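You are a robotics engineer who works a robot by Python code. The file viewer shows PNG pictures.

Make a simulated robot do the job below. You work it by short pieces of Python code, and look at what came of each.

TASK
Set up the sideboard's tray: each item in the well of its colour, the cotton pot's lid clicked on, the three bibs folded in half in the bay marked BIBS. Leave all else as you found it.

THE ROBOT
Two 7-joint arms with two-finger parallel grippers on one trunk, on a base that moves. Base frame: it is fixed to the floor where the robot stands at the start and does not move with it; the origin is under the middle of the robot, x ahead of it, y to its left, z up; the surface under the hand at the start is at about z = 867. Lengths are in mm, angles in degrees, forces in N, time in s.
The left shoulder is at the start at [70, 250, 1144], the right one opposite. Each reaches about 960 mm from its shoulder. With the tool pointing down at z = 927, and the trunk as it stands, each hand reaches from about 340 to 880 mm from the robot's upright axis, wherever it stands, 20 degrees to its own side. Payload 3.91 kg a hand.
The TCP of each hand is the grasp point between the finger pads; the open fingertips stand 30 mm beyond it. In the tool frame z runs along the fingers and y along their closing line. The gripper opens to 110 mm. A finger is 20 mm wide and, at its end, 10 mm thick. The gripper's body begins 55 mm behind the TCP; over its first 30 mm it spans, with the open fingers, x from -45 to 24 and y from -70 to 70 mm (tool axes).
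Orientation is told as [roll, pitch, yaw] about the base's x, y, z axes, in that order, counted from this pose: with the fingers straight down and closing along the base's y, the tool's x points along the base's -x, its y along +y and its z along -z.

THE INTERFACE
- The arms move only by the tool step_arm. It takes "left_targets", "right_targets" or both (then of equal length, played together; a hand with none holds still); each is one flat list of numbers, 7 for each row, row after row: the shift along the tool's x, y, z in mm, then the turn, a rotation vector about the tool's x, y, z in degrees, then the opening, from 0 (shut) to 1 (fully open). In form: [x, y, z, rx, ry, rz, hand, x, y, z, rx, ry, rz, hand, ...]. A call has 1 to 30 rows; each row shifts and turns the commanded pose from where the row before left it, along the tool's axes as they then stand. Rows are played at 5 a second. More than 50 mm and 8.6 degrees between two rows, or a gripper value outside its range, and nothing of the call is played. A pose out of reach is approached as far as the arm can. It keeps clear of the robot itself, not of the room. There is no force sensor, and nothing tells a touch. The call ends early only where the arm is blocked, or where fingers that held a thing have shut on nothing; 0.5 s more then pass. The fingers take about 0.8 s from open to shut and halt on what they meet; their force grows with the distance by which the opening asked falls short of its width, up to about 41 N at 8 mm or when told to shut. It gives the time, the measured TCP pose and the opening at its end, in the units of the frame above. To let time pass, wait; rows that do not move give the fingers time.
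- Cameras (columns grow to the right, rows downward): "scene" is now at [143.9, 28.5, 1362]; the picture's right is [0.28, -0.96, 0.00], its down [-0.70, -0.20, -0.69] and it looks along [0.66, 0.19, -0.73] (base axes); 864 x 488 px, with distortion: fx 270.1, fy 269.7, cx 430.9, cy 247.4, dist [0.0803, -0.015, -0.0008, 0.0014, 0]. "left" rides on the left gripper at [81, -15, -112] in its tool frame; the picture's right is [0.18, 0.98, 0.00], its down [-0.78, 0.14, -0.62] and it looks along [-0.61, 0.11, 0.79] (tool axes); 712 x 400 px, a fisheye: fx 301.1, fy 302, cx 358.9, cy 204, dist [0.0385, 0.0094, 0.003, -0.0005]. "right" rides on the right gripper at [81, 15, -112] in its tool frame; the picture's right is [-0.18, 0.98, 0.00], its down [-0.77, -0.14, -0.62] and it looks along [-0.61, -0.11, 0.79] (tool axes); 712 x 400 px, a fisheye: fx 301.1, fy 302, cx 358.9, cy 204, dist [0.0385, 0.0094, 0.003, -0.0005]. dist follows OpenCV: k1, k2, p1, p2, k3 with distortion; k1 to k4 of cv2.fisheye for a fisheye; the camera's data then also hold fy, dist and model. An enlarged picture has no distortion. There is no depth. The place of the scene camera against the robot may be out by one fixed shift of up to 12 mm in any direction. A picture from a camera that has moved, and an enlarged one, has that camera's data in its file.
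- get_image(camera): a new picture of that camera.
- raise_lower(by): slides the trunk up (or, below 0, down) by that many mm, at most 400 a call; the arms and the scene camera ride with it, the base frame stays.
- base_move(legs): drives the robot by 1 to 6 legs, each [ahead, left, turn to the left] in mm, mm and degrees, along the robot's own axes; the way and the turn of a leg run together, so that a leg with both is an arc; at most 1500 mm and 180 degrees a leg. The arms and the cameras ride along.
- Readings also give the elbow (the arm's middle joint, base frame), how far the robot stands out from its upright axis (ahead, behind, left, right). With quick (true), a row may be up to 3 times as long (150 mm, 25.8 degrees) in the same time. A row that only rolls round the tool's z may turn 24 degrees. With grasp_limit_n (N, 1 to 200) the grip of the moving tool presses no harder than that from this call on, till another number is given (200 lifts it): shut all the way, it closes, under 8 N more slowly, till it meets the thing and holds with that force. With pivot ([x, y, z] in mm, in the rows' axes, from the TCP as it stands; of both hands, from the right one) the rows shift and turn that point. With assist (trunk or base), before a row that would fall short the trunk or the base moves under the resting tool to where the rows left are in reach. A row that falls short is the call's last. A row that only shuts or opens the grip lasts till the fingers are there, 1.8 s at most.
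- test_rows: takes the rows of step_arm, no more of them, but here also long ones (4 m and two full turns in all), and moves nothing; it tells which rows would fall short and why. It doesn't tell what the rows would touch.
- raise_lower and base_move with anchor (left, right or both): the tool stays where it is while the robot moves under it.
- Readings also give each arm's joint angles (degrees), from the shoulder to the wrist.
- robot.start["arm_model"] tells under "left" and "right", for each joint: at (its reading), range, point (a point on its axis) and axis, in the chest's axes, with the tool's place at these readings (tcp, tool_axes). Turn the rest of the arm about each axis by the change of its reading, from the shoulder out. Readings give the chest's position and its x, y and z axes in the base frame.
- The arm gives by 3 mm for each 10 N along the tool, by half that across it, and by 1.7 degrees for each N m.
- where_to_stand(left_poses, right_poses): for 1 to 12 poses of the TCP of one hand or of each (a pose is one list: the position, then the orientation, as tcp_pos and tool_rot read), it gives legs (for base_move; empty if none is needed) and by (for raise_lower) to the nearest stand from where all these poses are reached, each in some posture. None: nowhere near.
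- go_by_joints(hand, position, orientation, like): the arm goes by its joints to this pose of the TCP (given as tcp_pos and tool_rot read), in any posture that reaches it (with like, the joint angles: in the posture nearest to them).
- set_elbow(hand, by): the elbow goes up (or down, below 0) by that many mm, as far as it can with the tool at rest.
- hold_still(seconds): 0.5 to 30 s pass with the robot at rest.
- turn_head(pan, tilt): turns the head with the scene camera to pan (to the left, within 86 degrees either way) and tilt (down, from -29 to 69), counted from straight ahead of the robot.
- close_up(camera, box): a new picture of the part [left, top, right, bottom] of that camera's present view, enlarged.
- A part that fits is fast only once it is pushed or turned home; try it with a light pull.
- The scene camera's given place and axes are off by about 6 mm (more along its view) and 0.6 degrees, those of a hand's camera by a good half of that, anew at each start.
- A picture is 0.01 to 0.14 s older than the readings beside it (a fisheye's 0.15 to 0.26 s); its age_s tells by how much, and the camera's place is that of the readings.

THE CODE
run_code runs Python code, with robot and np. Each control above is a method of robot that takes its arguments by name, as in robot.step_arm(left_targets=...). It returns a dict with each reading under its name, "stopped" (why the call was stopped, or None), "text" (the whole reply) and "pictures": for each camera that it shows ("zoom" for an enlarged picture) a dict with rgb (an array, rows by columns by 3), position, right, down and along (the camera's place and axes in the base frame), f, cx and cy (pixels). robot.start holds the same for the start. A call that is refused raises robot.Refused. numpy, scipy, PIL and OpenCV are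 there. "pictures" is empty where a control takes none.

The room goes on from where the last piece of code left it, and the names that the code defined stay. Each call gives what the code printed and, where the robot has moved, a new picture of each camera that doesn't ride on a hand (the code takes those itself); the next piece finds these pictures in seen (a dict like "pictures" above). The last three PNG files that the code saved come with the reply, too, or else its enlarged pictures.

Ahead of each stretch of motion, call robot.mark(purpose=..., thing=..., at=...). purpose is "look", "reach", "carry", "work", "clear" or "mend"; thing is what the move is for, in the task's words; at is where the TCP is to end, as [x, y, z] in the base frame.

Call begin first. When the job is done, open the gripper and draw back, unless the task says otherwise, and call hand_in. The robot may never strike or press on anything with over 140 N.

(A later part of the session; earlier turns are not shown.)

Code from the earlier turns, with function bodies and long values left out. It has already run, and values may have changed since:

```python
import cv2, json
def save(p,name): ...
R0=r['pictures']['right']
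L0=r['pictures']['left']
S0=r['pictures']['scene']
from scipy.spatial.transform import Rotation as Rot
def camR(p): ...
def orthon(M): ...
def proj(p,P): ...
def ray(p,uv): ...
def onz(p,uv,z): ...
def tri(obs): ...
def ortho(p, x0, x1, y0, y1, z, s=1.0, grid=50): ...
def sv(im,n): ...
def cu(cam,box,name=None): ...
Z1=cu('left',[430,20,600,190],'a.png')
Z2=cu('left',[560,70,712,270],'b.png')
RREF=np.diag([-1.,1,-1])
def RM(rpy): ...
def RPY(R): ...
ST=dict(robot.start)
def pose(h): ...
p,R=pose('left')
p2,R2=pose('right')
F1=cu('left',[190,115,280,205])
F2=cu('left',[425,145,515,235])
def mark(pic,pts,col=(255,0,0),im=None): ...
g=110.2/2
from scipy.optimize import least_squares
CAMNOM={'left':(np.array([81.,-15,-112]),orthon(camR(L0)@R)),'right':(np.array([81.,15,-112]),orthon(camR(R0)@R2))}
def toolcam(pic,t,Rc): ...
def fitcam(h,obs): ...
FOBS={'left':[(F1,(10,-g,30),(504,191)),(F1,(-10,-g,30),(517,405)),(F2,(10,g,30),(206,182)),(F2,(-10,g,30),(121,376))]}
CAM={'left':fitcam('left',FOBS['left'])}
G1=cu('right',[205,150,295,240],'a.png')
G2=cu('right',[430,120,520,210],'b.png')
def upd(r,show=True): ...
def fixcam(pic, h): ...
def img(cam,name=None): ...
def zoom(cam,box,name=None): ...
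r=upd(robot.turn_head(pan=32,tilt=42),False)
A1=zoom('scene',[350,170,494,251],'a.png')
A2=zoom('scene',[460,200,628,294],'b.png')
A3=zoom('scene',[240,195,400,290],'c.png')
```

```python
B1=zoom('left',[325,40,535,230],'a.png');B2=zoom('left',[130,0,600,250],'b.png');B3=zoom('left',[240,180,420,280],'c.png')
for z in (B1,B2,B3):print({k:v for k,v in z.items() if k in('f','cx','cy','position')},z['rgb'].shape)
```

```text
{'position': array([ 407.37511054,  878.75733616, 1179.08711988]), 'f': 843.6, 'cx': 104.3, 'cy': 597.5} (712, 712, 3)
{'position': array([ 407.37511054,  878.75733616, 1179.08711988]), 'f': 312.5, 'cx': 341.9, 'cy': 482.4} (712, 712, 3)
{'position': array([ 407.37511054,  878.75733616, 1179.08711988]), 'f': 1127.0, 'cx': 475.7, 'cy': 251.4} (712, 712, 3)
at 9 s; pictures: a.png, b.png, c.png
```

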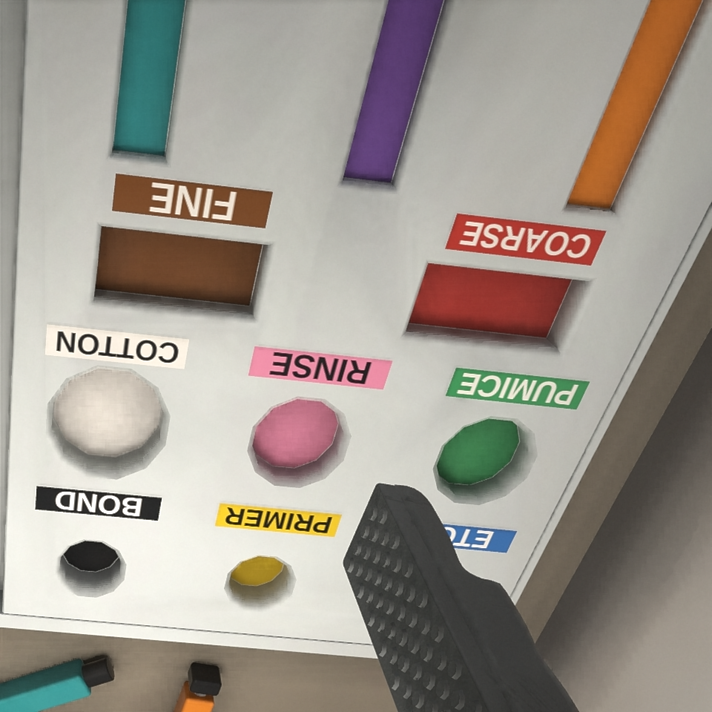

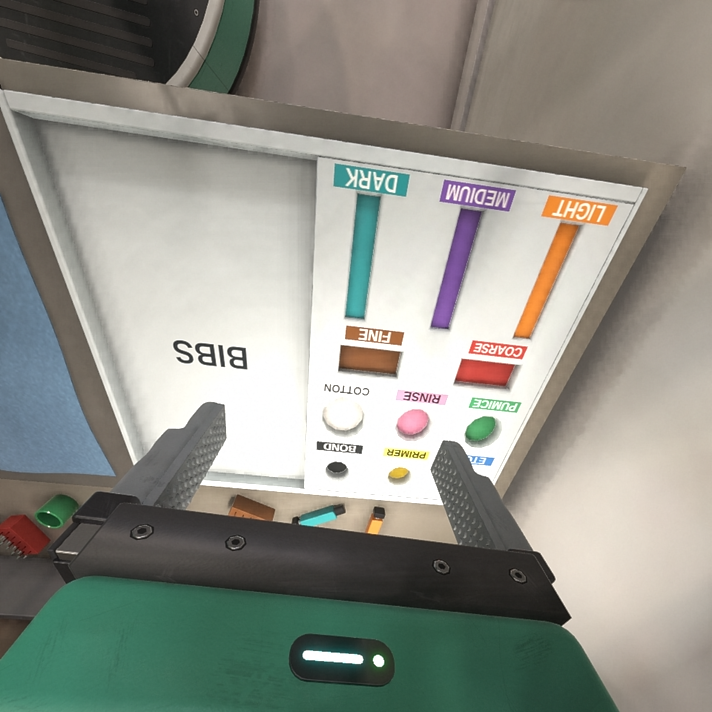

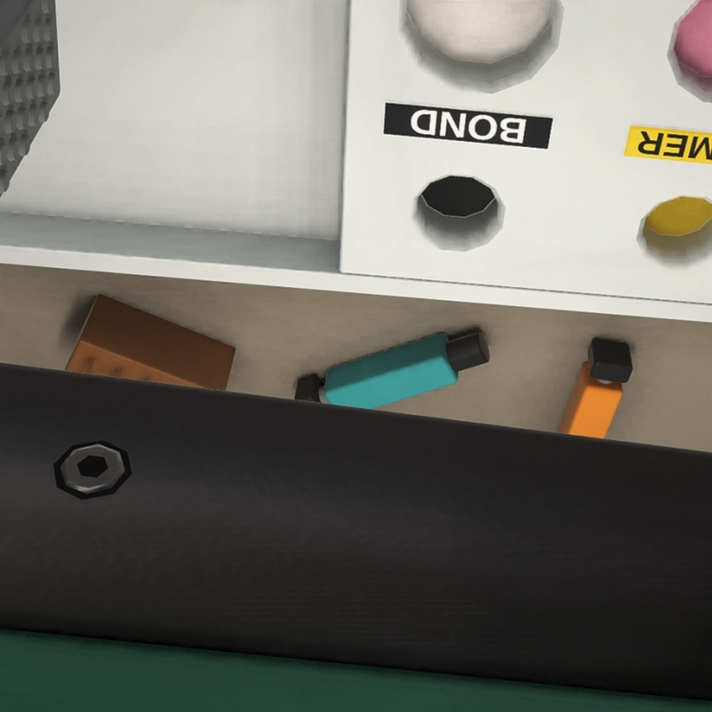

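```python
Z2f=fixcam(Z2,'left');Z1f=fixcam(Z1,'left');L0f=fixcam(L0,'left')
def gray(im): return cv2.cvtColor(im,cv2.COLOR_RGB2GRAY).astype(np.float32)
def sat(im):
    f=im.astype(np.float32);return (f.max(2)-f.min(2))/(f.max(2)+20)
def shift(a,b):
    w=cv2.createHanningWindow(a.shape[::-1],cv2.CV_32F)
    return cv2.phaseCorrelate(a,b,w)
for z in (880,885,890,895):
    out=[]
    for box in [(350,420,880,1110),(440,530,880,1110),(500,610,880,1010)]:
        a=ortho(Z2f,*box,z,2,0);b=ortho(B2,*box,z,2,0);c=ortho(A3,*box,z,2,0)
        s,_=shift(sat(a),sat(b));s2,_=shift(sat(c),sat(b))
        out.append((np.round([-s[1]/2,-s[0]/2],1),np.round([-s2[1]/2,-s2[0]/2],1)))
    print(z,out)
sv(ortho(B2,330,700,630,1140,888,2.2),'a.png')
sv(ortho(A3,330,700,630,1140,888,2.2),'b.png')
sv(ortho(Z2f,330,700,630,1140,888,2.2),'c.png')
```

```text
880 [(array([ -1.7, -20.5]), array([-10.3,   7.4])), (array([ -3.1, -21.5]), array([-6.1, 11.3])), (array([ -3.8, -16.2]), array([-1.2,  9.8]))]
885 [(array([ -1.3, -14.1]), array([-7.8, 14.5])), (array([ -2.6, -15.4]), array([-3.9, 14.9])), (array([ -4.3, -12. ]), array([ 0.1, 14. ]))]
890 [(array([-0.7, -8. ]), array([-4.9, 17.7])), (array([-2.1, -8.9]), array([-1.6, 18.7])), (array([-3.8, -6.2]), array([ 1.5, 18. ]))]
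895 [(array([ 0. , -2.2]), array([-2. , 20.6])), (array([-1.6, -2.9]), array([ 0.6, 22.4])), (array([-3.4,  0.1]), array([ 2.8, 22.1]))]
at 9 s; pictures: a.png, b.png, c.png
```

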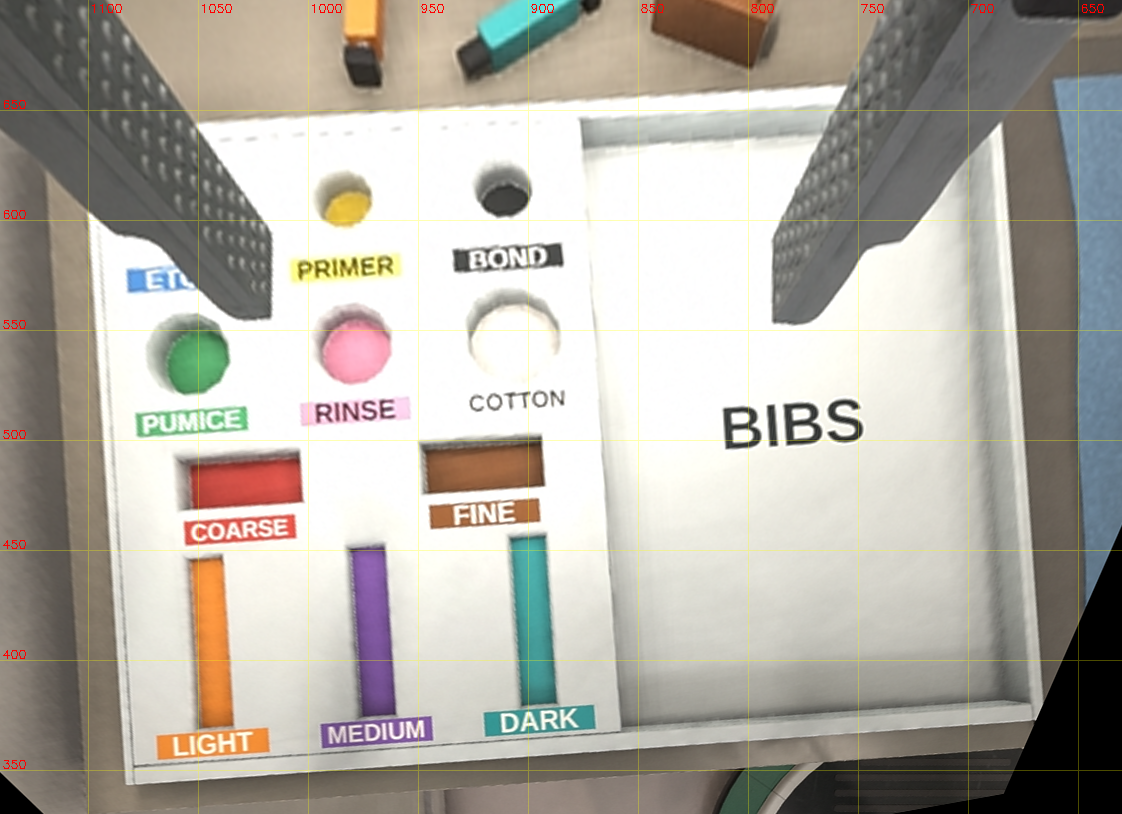

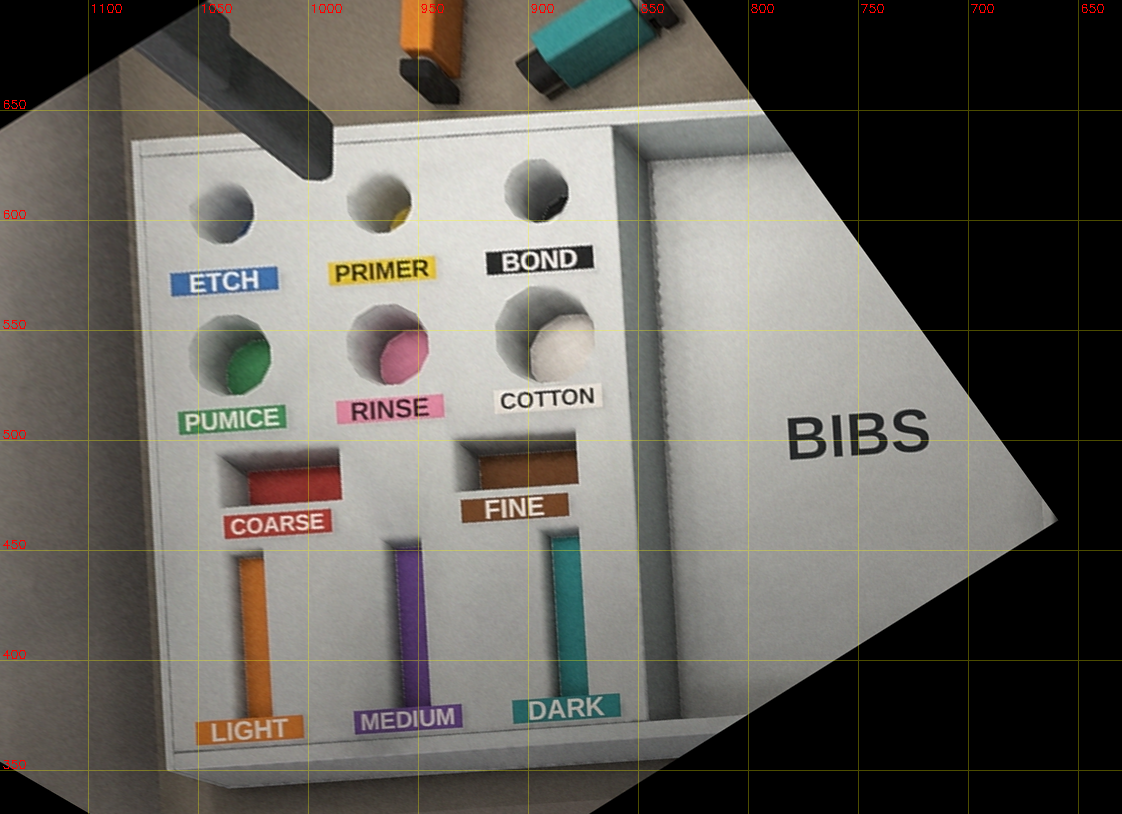

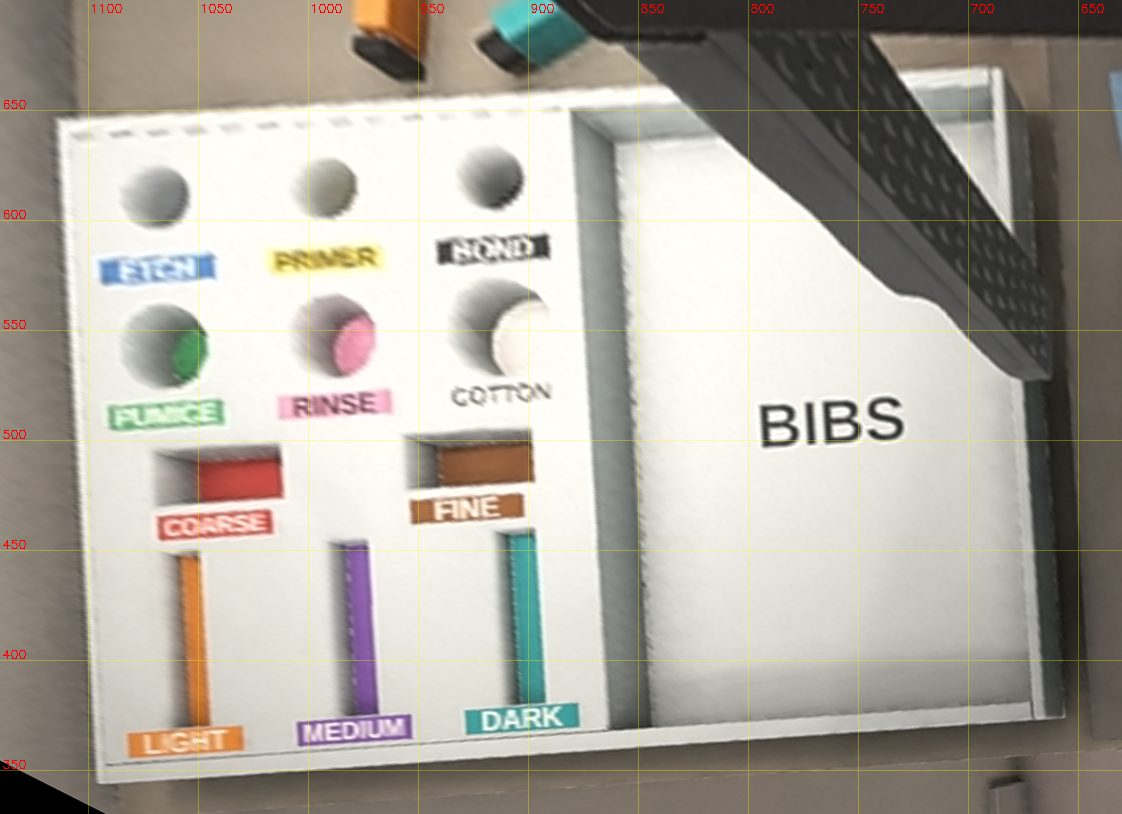

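```python
ZT=895.5;ZS=867.5
def opt(u,v,x1=700,y1=1140,s=2.2,z=888): return np.array([x1-v/s,y1-u/s,z])
def reopt(pic,u,v,z,**k): return onz(pic,proj(pic,opt(u,v,**k)),z)[0]
# matches picked in the rectified maps (hand view B2, scene view A3)
M=[((126,783),(168,770)),((581,119),(611,127)),((621,731),(648,720)),((453,251),(486,252)),((563,266),(594,268)),((137,414),(178,411)),((158,736),(196,722)),((269,752),(304,738)),((594,706),(620,694)),((301,451),(340,447)),((541,435),(577,432))]
obs=[(A3,reopt(B2,*a,ZT),proj(A3,opt(*b))[0]) for a,b in M]
# table marks: bib corners from the first left picture
S1b=zoom('scene',[380,220,780,445],'a.png')
Lb=L0f
P=onz(Lb,[(461,29),(209,7),(402,246),(174,13)],ZS+2);print(P.round(1))
print(proj(S1b,P).round())
sv(ortho(L0f,330,760,0,700,ZS+2,1.5),'b.png');sv(ortho(S1b,330,900,0,700,ZS+2,1.5),'c.png')
```

```text
[[384.4 630.4 869.5]
 [398.9 379.4 869.5]
 [684.4 645.4 869.5]
 [404.8 338.7 869.5]]
[[ 54. 238.]
 [322. 375.]
 [191.  52.]
 [376. 398.]]
at 9 s; pictures: a.png, b.png, c.png
```

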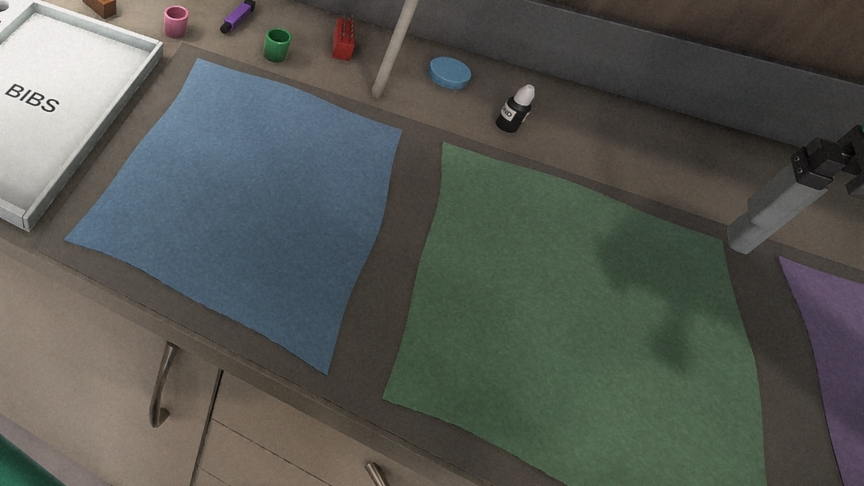

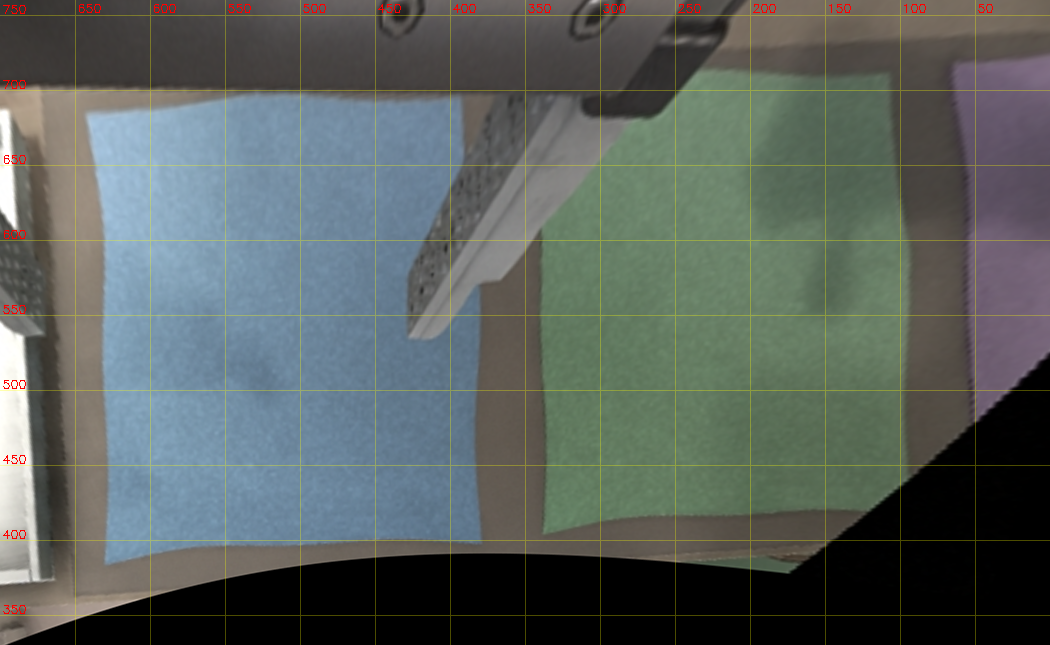

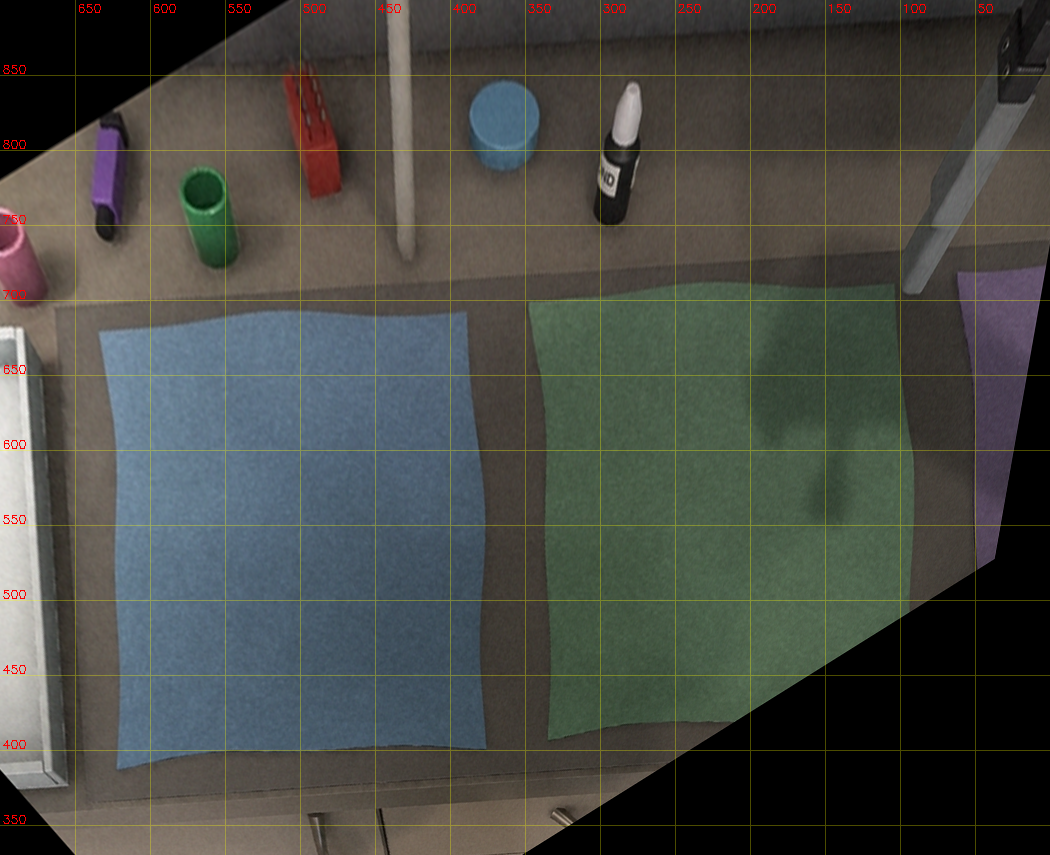

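```python
def o2(u,v,x1): return np.array([x1-v/1.5,700-u/1.5,ZS+2])
for a,b in [((106,564),(117,769)),((482,543),(486,749)),((87,113),(99,332)),((543,534),(548,740)),((891,73),(894,285)),((953,62),(957,273))]:
    obs.append((S1b,o2(*a,760),proj(S1b,o2(*b,900))[0]))
def scfix(pic,v):
    Rc=orthon(camR(pic));q=dict(pic)
    q['position']=np.array(pic['position'])+Rc.T@v[:3]
    q['right'],q['down'],q['along']=Rot.from_rotvec(v[3:],degrees=True).as_matrix()@Rc
    return q
def f(v):
    r=[]
    for pic,P,uv in obs: r+=list((proj(scfix(pic,v),P)[0]-uv)/pic['f']*800/1.5)
    return r+list(v[:3]/7)+list(v[3:]/0.6)
s=least_squares(f,np.zeros(6));SV=s.x;print(SV.round(2),(np.array(s.fun[:-6])*1.5).round(1))
a1,a2,a3=[scfix(x,SV) for x in (A1,A2,A3)]
def cyl(pic,bl,br,top,zb=ZS):
    # bl,br: silhouette points at the foot ; top: centre of the top
    P=onz(pic,[bl,br],zb);c=P.mean(0);D=np.linalg.norm(P[0]-P[1])
    d=ray(pic,top)[0];o=pic['position'];t=np.dot(c[:2]-o[:2],d[:2])/np.dot(d[:2],d[:2])
    return c.round(1),round(D,1),(o+t*d).round(1)
print('pot',cyl(a1,(274,204),(343,206),(304.5,150)))
print('etch',cyl(a1,(495,250),(538,253),(517,157)))
print('primer',cyl(a1,(631,282),(675,285),(661,189)))
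print('pink',cyl(a1,(573,379),(636,384),(606.5,334)))
print('green',cyl(a2,(172,223),(227,232),(208,186)))
print('bond',cyl(a2,(713,382),(767,397),(791,307)))
print('lid',cyl(a2,(555,272),(652,289),(608,266)))
print('post',onz(a2,[(422,321),(446,326)],ZS))
print('backsplash',onz(a1,[(78,57),(500,183),(860,288)],ZS),onz(a2,[(300,125),(860,282)],ZS))
sv(ortho(a1,640,880,600,1080,ZS+14,2.5,20),'a.png');sv(ortho(a2,680,900,250,700,ZS+14,2.5,20),'b.png')
sv(ortho(a3,340,670,830,1110,ZT,3,20),'c.png')
```

```text
[ -2.04  -0.77 -10.97  -0.45   0.5   -0.2 ] [ 2.8 -0.4 -2.2 -0.2 -1.1 -3.1 -2.   0.7 -2.7 -0.4  0.9  1.5  2.1  0.9
  1.5  0.1 -1.1 -1.7 -0.9  0.2 -3.9 -1.8  1.2  2.1  1.9  1.5  3.3  0.3
 -0.2  0.4  0.3 -0.2 -1.2 -0.3]
pot (array([771.7, 919.3, 867.5]), np.float64(39.8), array([772.2, 918.8, 903.4]))
etch (array([793.9, 793.4, 867.5]), np.float64(23.8), array([794. , 793.4, 927. ]))
primer (array([806.4, 715.4, 867.5]), np.float64(23.5), array([806.6, 714.9, 926.4]))
pink (array([719.7, 696.7, 867.5]), np.float64(31.3), array([719.7, 696.9, 897. ]))
green (array([745.5, 564.8, 867.5]), np.float64(29.9), array([745.5, 564.6, 897.1]))
bond (array([770.3, 296.5, 867.5]), np.float64(23.7), array([770.2, 295.9, 923.7]))
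lid (array([816.9, 368.1, 867.5]), np.float64(47.6), array([816.9, 368.9, 877.4]))
post [[736.6099589  440.2467742  867.5       ]
 [739.40201435 428.88031734 867.5       ]]
backsplash [[ 835.2388386  1155.52206787  867.5       ]
 [ 848.79173171  838.25206054  867.5       ]
 [ 860.27285954  619.83171006  867.5       ]] [[865.23932569 549.52522607 867.5       ]
 [886.04456237 254.05084137 867.5       ]]
at 9 s; pictures: a.png, b.png, c.png
```

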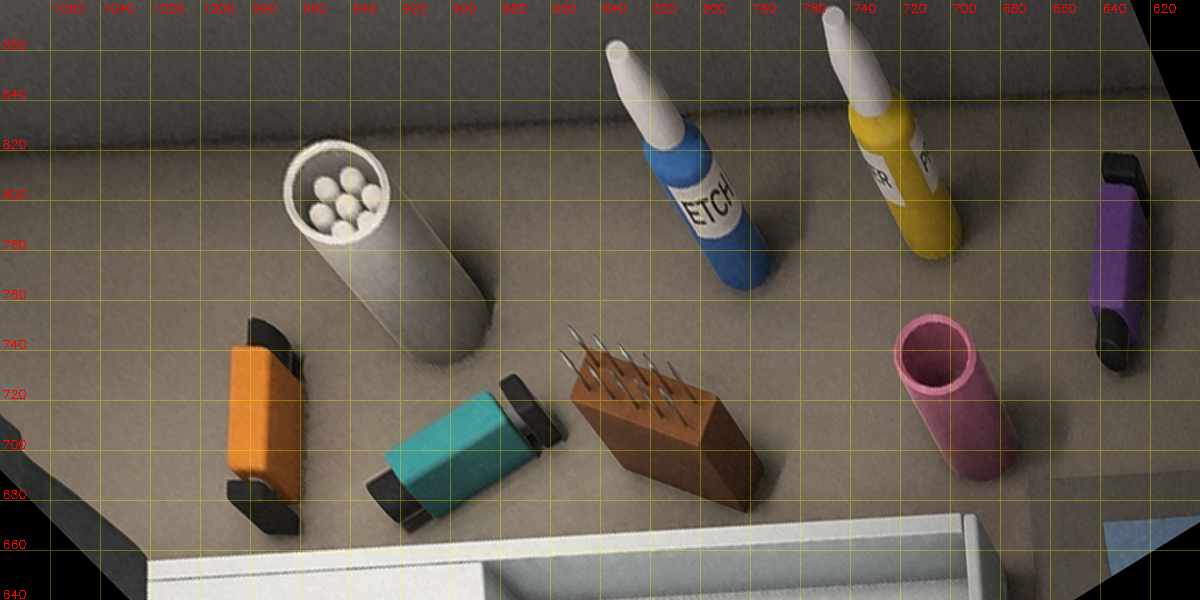

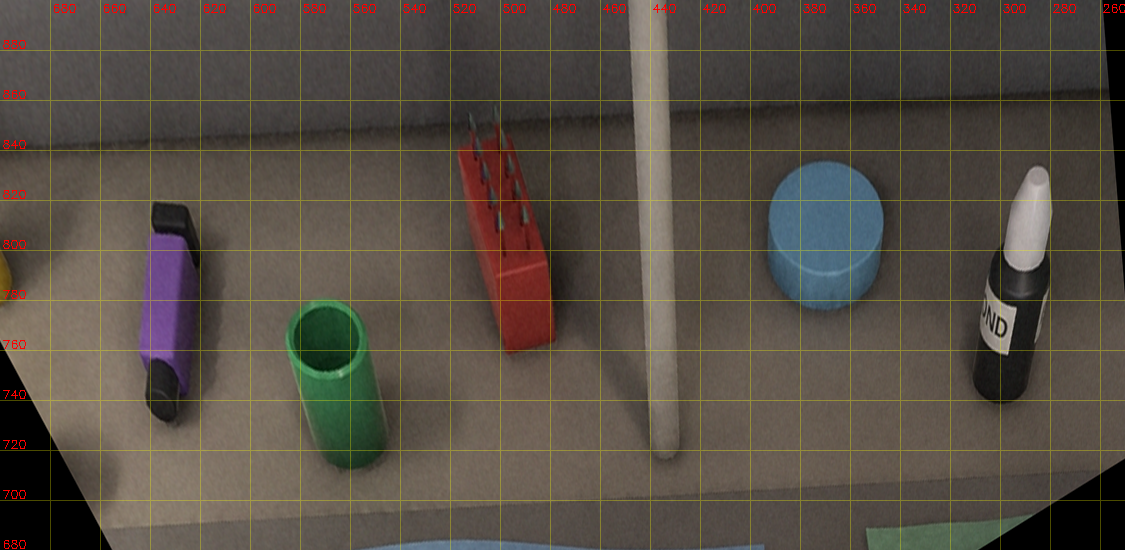

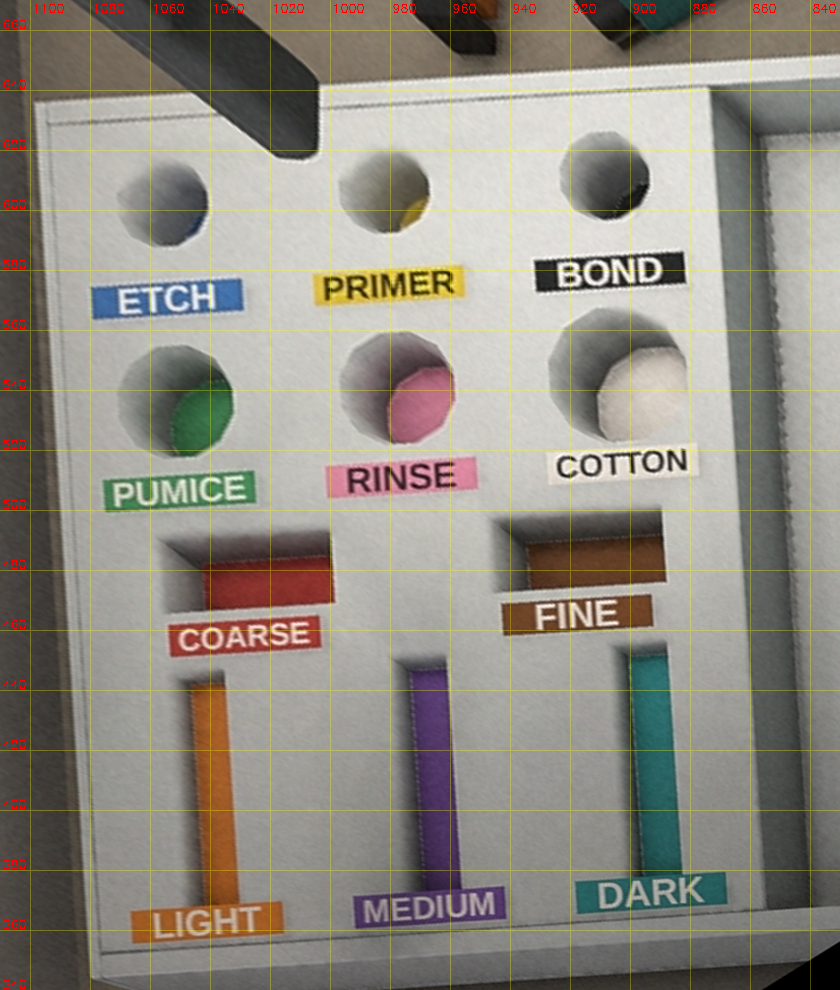

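```python
H1=scfix(zoom('scene',[215,85,410,215]),SV)
p,R=pose('left')
def boxpts(lo,hi): return np.array([[x,y,z] for x in(lo[0],hi[0]) for y in (lo[1],hi[1]) for z in (lo[2],hi[2])],float)
def drawbox(im,pic,P,col):
    uv=proj(pic,P)
    for i in range(8):
        for b in(1,2,4):
            if not i&b: cv2.line(im,tuple(uv[i].round().astype(int).tolist()),tuple(uv[i|b].round().astype(int).tolist()),col,1)
def drawhand(im,pic,p,R,h,gap):
    drawbox(im,pic,p+boxpts((-45,-70,-85),(24,70,-55))@R.T,(255,0,0))
    for s in(-1,1): drawbox(im,pic,p+boxpts((-10,s*gap/2,-55),(10,s*(gap/2+10),30))@R.T,(255,255,0))
    t,Rc=CAMNOM[h]
    drawbox(im,pic,p+(t+boxpts((-21,-21,-25),(21,21,0))@Rc)@R.T,(0,255,255))
im=H1['rgb'].copy();drawhand(im,H1,p,R,'left',110);sv(im,'a.png')
big=dict(scfix(S0,SV));k=4
im=cv2.resize(S0['rgb'][60:240,400:560],None,fx=k,fy=k,interpolation=cv2.INTER_CUBIC)
big['f']*=k;big['fy']*=k;big['cx']=(big['cx']-400+.5)*k-.5;big['cy']=(big['cy']-60+.5)*k-.5
drawhand(im,big,p2,R2,'right',110);sv(im,'b.png')
H2=scfix(zoom('scene',[700,235,864,400]),SV);im=H2['rgb'].copy();drawhand(im,H2,*pose('right'),'right',110);sv(im,'c.png')
def height(pic,foot,top,zb=ZS):
    c=onz(pic,foot,zb)[0];d=ray(pic,top)[0];o=pic['position'];t=np.dot(c[:2]-o[:2],d[:2])/np.dot(d[:2],d[:2]);return c.round(1),(o+t*d).round(1)
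print('brown',height(a1,(413,348),(413,309)),'red',height(a2,(373,244),(384,204)),'teal',height(a1,(304,279),(304,255)))
print(onz(a1,[(351,258),(385,246),(445,296),(413,309)],ZS+24).round(1));print(onz(a2,[(343,147),(384,147),(384,204),(341,203)],ZS+24).round(1))
```

```text
brown (array([692.4, 793.1, 867.5]), array([692.9, 792.3, 892. ])) red (array([782. , 479.6, 867.5]), array([781.9, 480.2, 895.6])) teal (array([711.9, 877.3, 867.5]), array([712.7, 876.3, 882.9]))
[[713.6 845.5 891.5]
 [732.  836.7 891.5]
 [711.1 785.2 891.5]
 [693.5 792.7 891.5]]
[[824.5 515.3 891.5]
 [836.5 495.8 891.5]
 [787.3 480.9 891.5]
 [776.1 500.6 891.5]]
at 9 s; pictures: a.png, b.png, c.png
```

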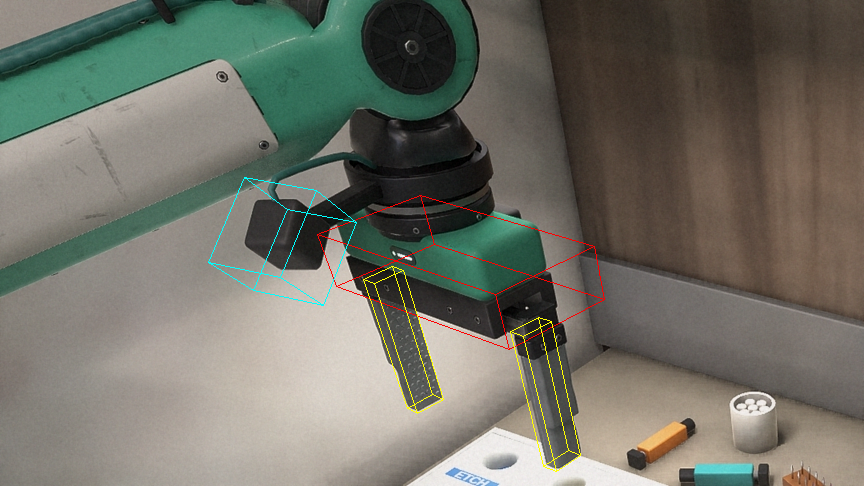

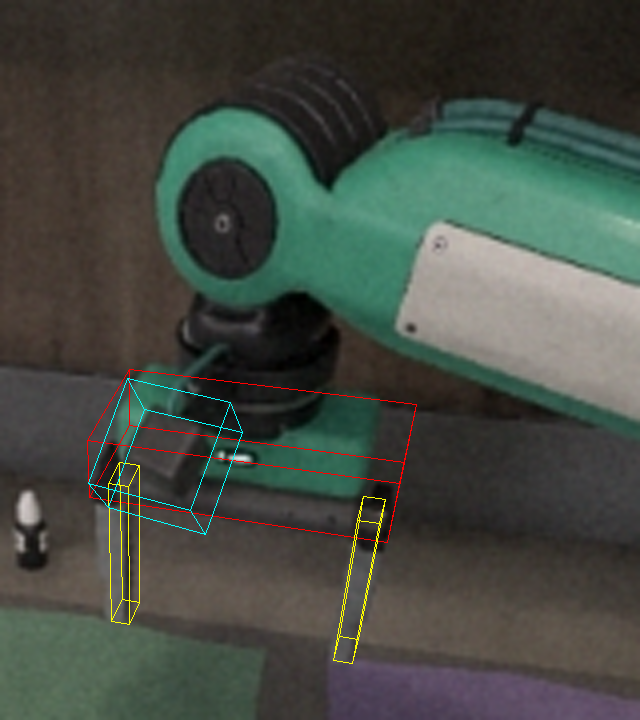

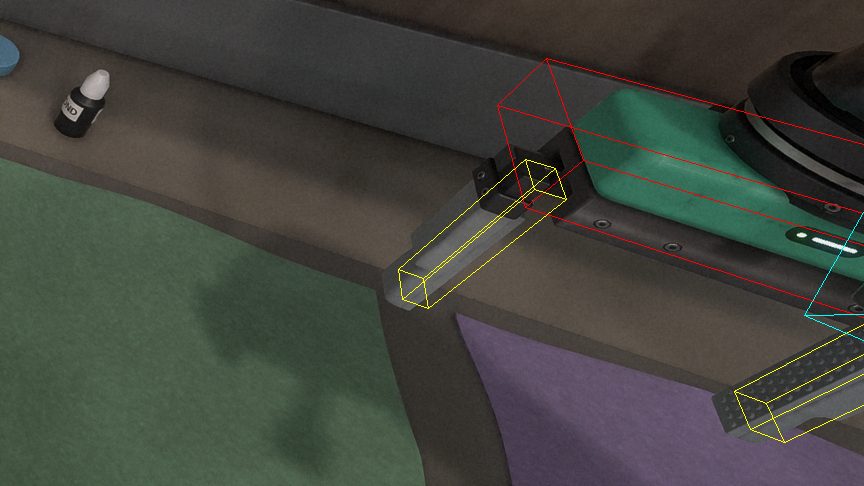

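```python
from scipy.spatial.transform import Slerp
GAP={'left':110.2,'right':110.2}
def TR(yaw,tilt=0,roll=0): # tool leaning forward by tilt, heading yaw
    return Rot.from_euler('xyz',[roll,-tilt,yaw],degrees=True).as_matrix()@RREF
def dense(ps,rad):
    # rounded polyline; returns points and waypoint parameter
    ps=[np.array(p,float) for p in ps];n=len(ps)-1;P=[];U=[]
    L=[np.linalg.norm(ps[i+1]-ps[i]) for i in range(n)]
    cut=[0]+[min(rad,0.5*L[i-1] if i>1 else 0.7*L[i-1],0.5*L[i] if i<n-1 else 0.7*L[i]) for i in range(1,n)]+[0]
    for i in range(n):
        a=cut[i]/L[i] if L[i]>1e-6 else 0;b=1-cut[i+1]/L[i] if L[i]>1e-6 else 1
        for t in np.linspace(a,b,40): P.append(ps[i]+(ps[i+1]-ps[i])*t);U.append(i+t)
        if i<n-1 and cut[i+1]>1e-6:
            c=cut[i+1]/L[i+1];A=P[-1];C=ps[i+1]+(ps[i+2]-ps[i+1])*c
            for t in np.linspace(0,1,22)[1:-1]:
                P.append((1-t)**2*A+2*t*(1-t)*ps[i+1]+t*t*C);U.append((1-t)**2*(i+b)+2*t*(1-t)*(i+1)+t*t*(i+1+c))
    return np.array(P),np.array(U)
def plan(h,wps,v=44,w=7.5,rad=40,acc=0.4,n=None,start=None,vend=None):
    p0,R0_=pose(h) if start is None else start[:2]
    ps=[p0];Rs=[R0_];gs=[GAP[h] if start is None else start[2]]
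    for wp in wps:
        ps.append(np.array(wp[0],float));Rs.append(Rs[-1] if len(wp)<2 or wp[1] is None else wp[1]);gs.append(gs[-1] if len(wp)<3 or wp[2] is None else wp[2])
    P,U=dense(ps,rad);U=np.clip(U,0,len(ps)-1)
    sl=Slerp(np.arange(len(ps)),Rot.from_matrix(np.array(Rs)));Q=sl(U)
    ds=np.maximum(np.linalg.norm(np.diff(P,axis=0),axis=1)/v,np.degrees((Q[:-1].inv()*Q[1:]).magnitude())/w)+1e-7
    S=np.r_[0,np.cumsum(ds)]
    m=1
    while True:
        k=np.arange(m);prof=np.minimum(1,np.minimum((k+1)*acc,(m-k)*(vend or acc)))
        if (n is None and prof.sum()>=S[-1]) or (n is not None and m==n):break
        m+=1
    s=np.cumsum(prof)/prof.sum()*S[-1]
    out=[]
    for x in s:
        u=min(np.interp(x,S,U),len(ps)-1)
        out.append((np.array([np.interp(x,S,P[:,j]) for j in range(3)]),sl([u]).as_matrix()[0],float(np.interp(u,np.arange(len(ps)),gs))))
    return out
def torows(h,seq,start=None):
    p,R=pose(h) if start is None else start[:2];rows=[]
    for q,Rq,gp in seq:
        rows+=list(R.T@(q-p))+list(Rot.from_matrix(R.T@Rq).as_rotvec(degrees=True))+[float(np.clip(gp/110.2,0,1))]
        p,R=q,Rq
    return [round(float(x),4) for x in rows]
def play(h,seq,show=True,**kw):
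    r=robot.step_arm(**{h+'_targets':torows(h,seq)},**kw);GAP[h]=seq[-1][2];upd(r,False)
    p,R=pose(h)
    if show: print(len(seq),'rows t',r['time'],'stop',r['stopped'],'pos',p,'err',(p-seq[-1][0]).round(1),'rot',ST[h+'_tool_rot'],'gap',ST[h+'_finger_gap'],'elb',ST[h+'_elbow'],'q',ST[h+'_joint angles'])
    if r['stopped']: print(r['text']);raise RuntimeError('stopped')
    return r
def test(h,seq): 
    r=robot.test_rows(**{h+'_targets':torows(h,seq)});print(r['text']);return r
def zat(cam,P,half,name=None):
    # enlarged picture around a base-frame point
    full=img(cam);full=scfix(full,SV) if cam=='scene' else full
    u,v=proj(full,P)[0];H,W=full['rgb'].shape[:2];hy=half*H/W if cam=='scene' else half
    u=np.clip(u,half,W-half);v=np.clip(v,hy,H-hy)
    z=zoom(cam,[u-half,v-hy,u+half,v+hy],name)
    return scfix(z,SV) if cam=='scene' else z
hov=np.array([716,981,958.])
sq=plan('left',[(hov+[-15,-5,25],TR(-2),42),(hov,TR(-2),42)])
test('left',sq+[(hov-[0,0,55],TR(-2),42)])
robot.mark(purpose='reach',thing='orange syringe (LIGHT)',at=[716,981,904])
play('left',sq)
C1=img('left','a.png');C2=zat('left',[716,981,875],70,'b.png')
```

```text
every row is in reach
8 rows t 11.7 stop None pos [714.9 979.7 959.5] err [-1.1 -1.3  1.5] rot [0.0, 0.2, -2.1] gap 42.2 elb [349.9, 911.1, 1198.0] q [104.7, 52.3, -120.9, 48.4, 109.6, -82.0, -9.9]
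at 12 s; pictures: scene, a.png, b.png
```

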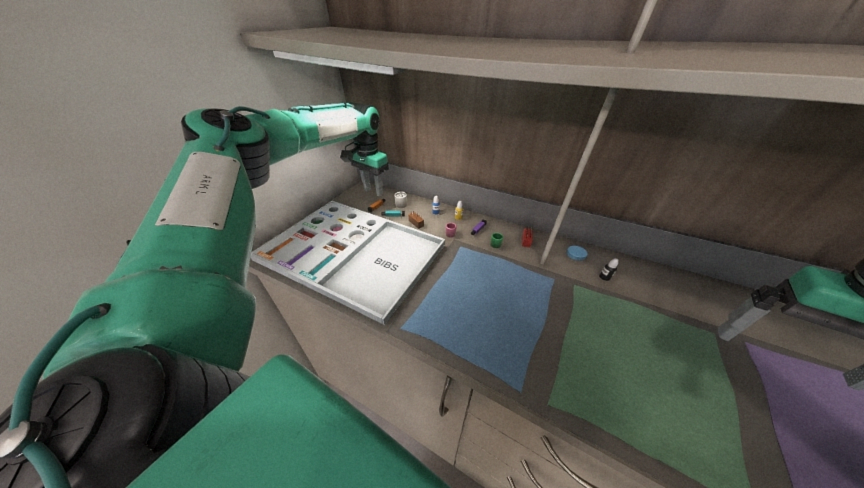

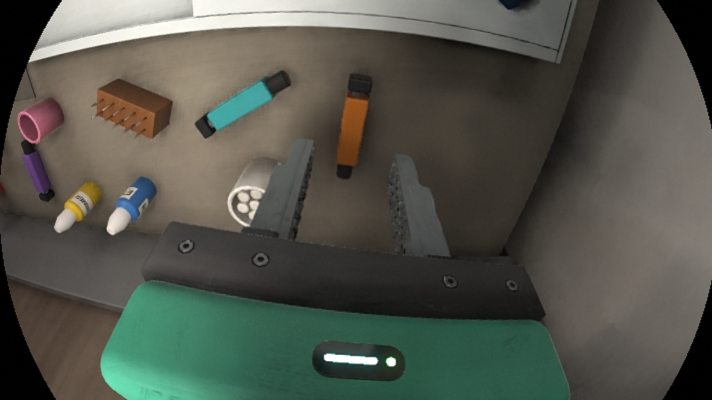

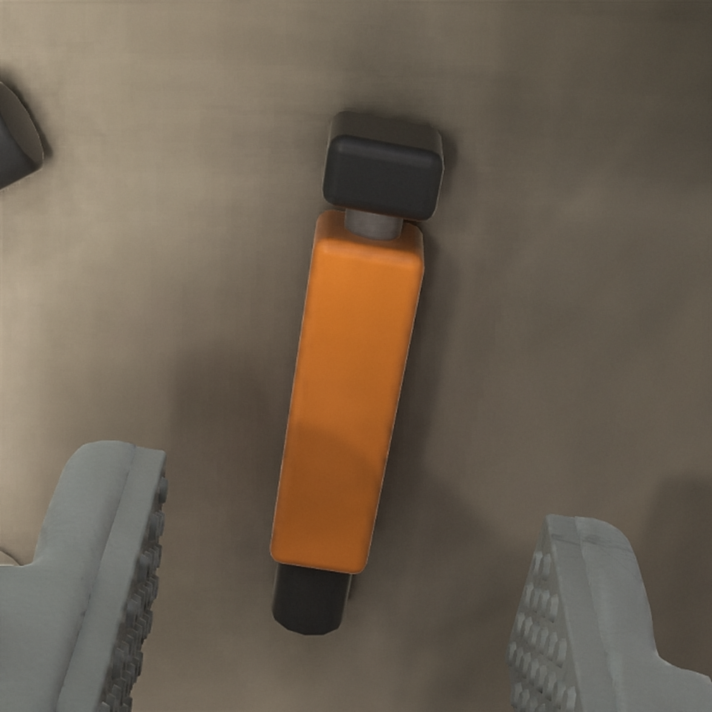

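```python
CW=zoom('left',[100,0,600,260]);print(CW['f'],CW['cx'],CW['cy'],CW['tcp'],C2['tcp'],C1['tcp'])
# reference of the tray top
REFBOX=(340,670,850,1110);RS=3
ref=ortho(B2,*REFBOX,ZT,RS,0)
m=ortho(dict(B1,rgb=np.full_like(B1['rgb'],255)),*REFBOX,ZT,RS,0)[:,:,0]>250
r1=ortho(B1,*REFBOX,ZT,RS,0)
sv(ortho(CW,520,860,740,1110,ZT,2.5,20),'a.png')
sv(ortho(C2,665,765,945,1015,ZS+14,8,10),'b.png')
sv(np.hstack([ortho(B2,*REFBOX,ZT,RS,20),ortho(B1,*REFBOX,ZT,RS,20)]),'c.png')
```

```text
283.5 376.3 469.6 [714.26575313 979.86279267 958.81032783] [714.26575313 979.86279267 958.81032783] [714.26575313 979.86279267 958.81032783]
at 12 s; pictures: a.png, b.png, c.png
```

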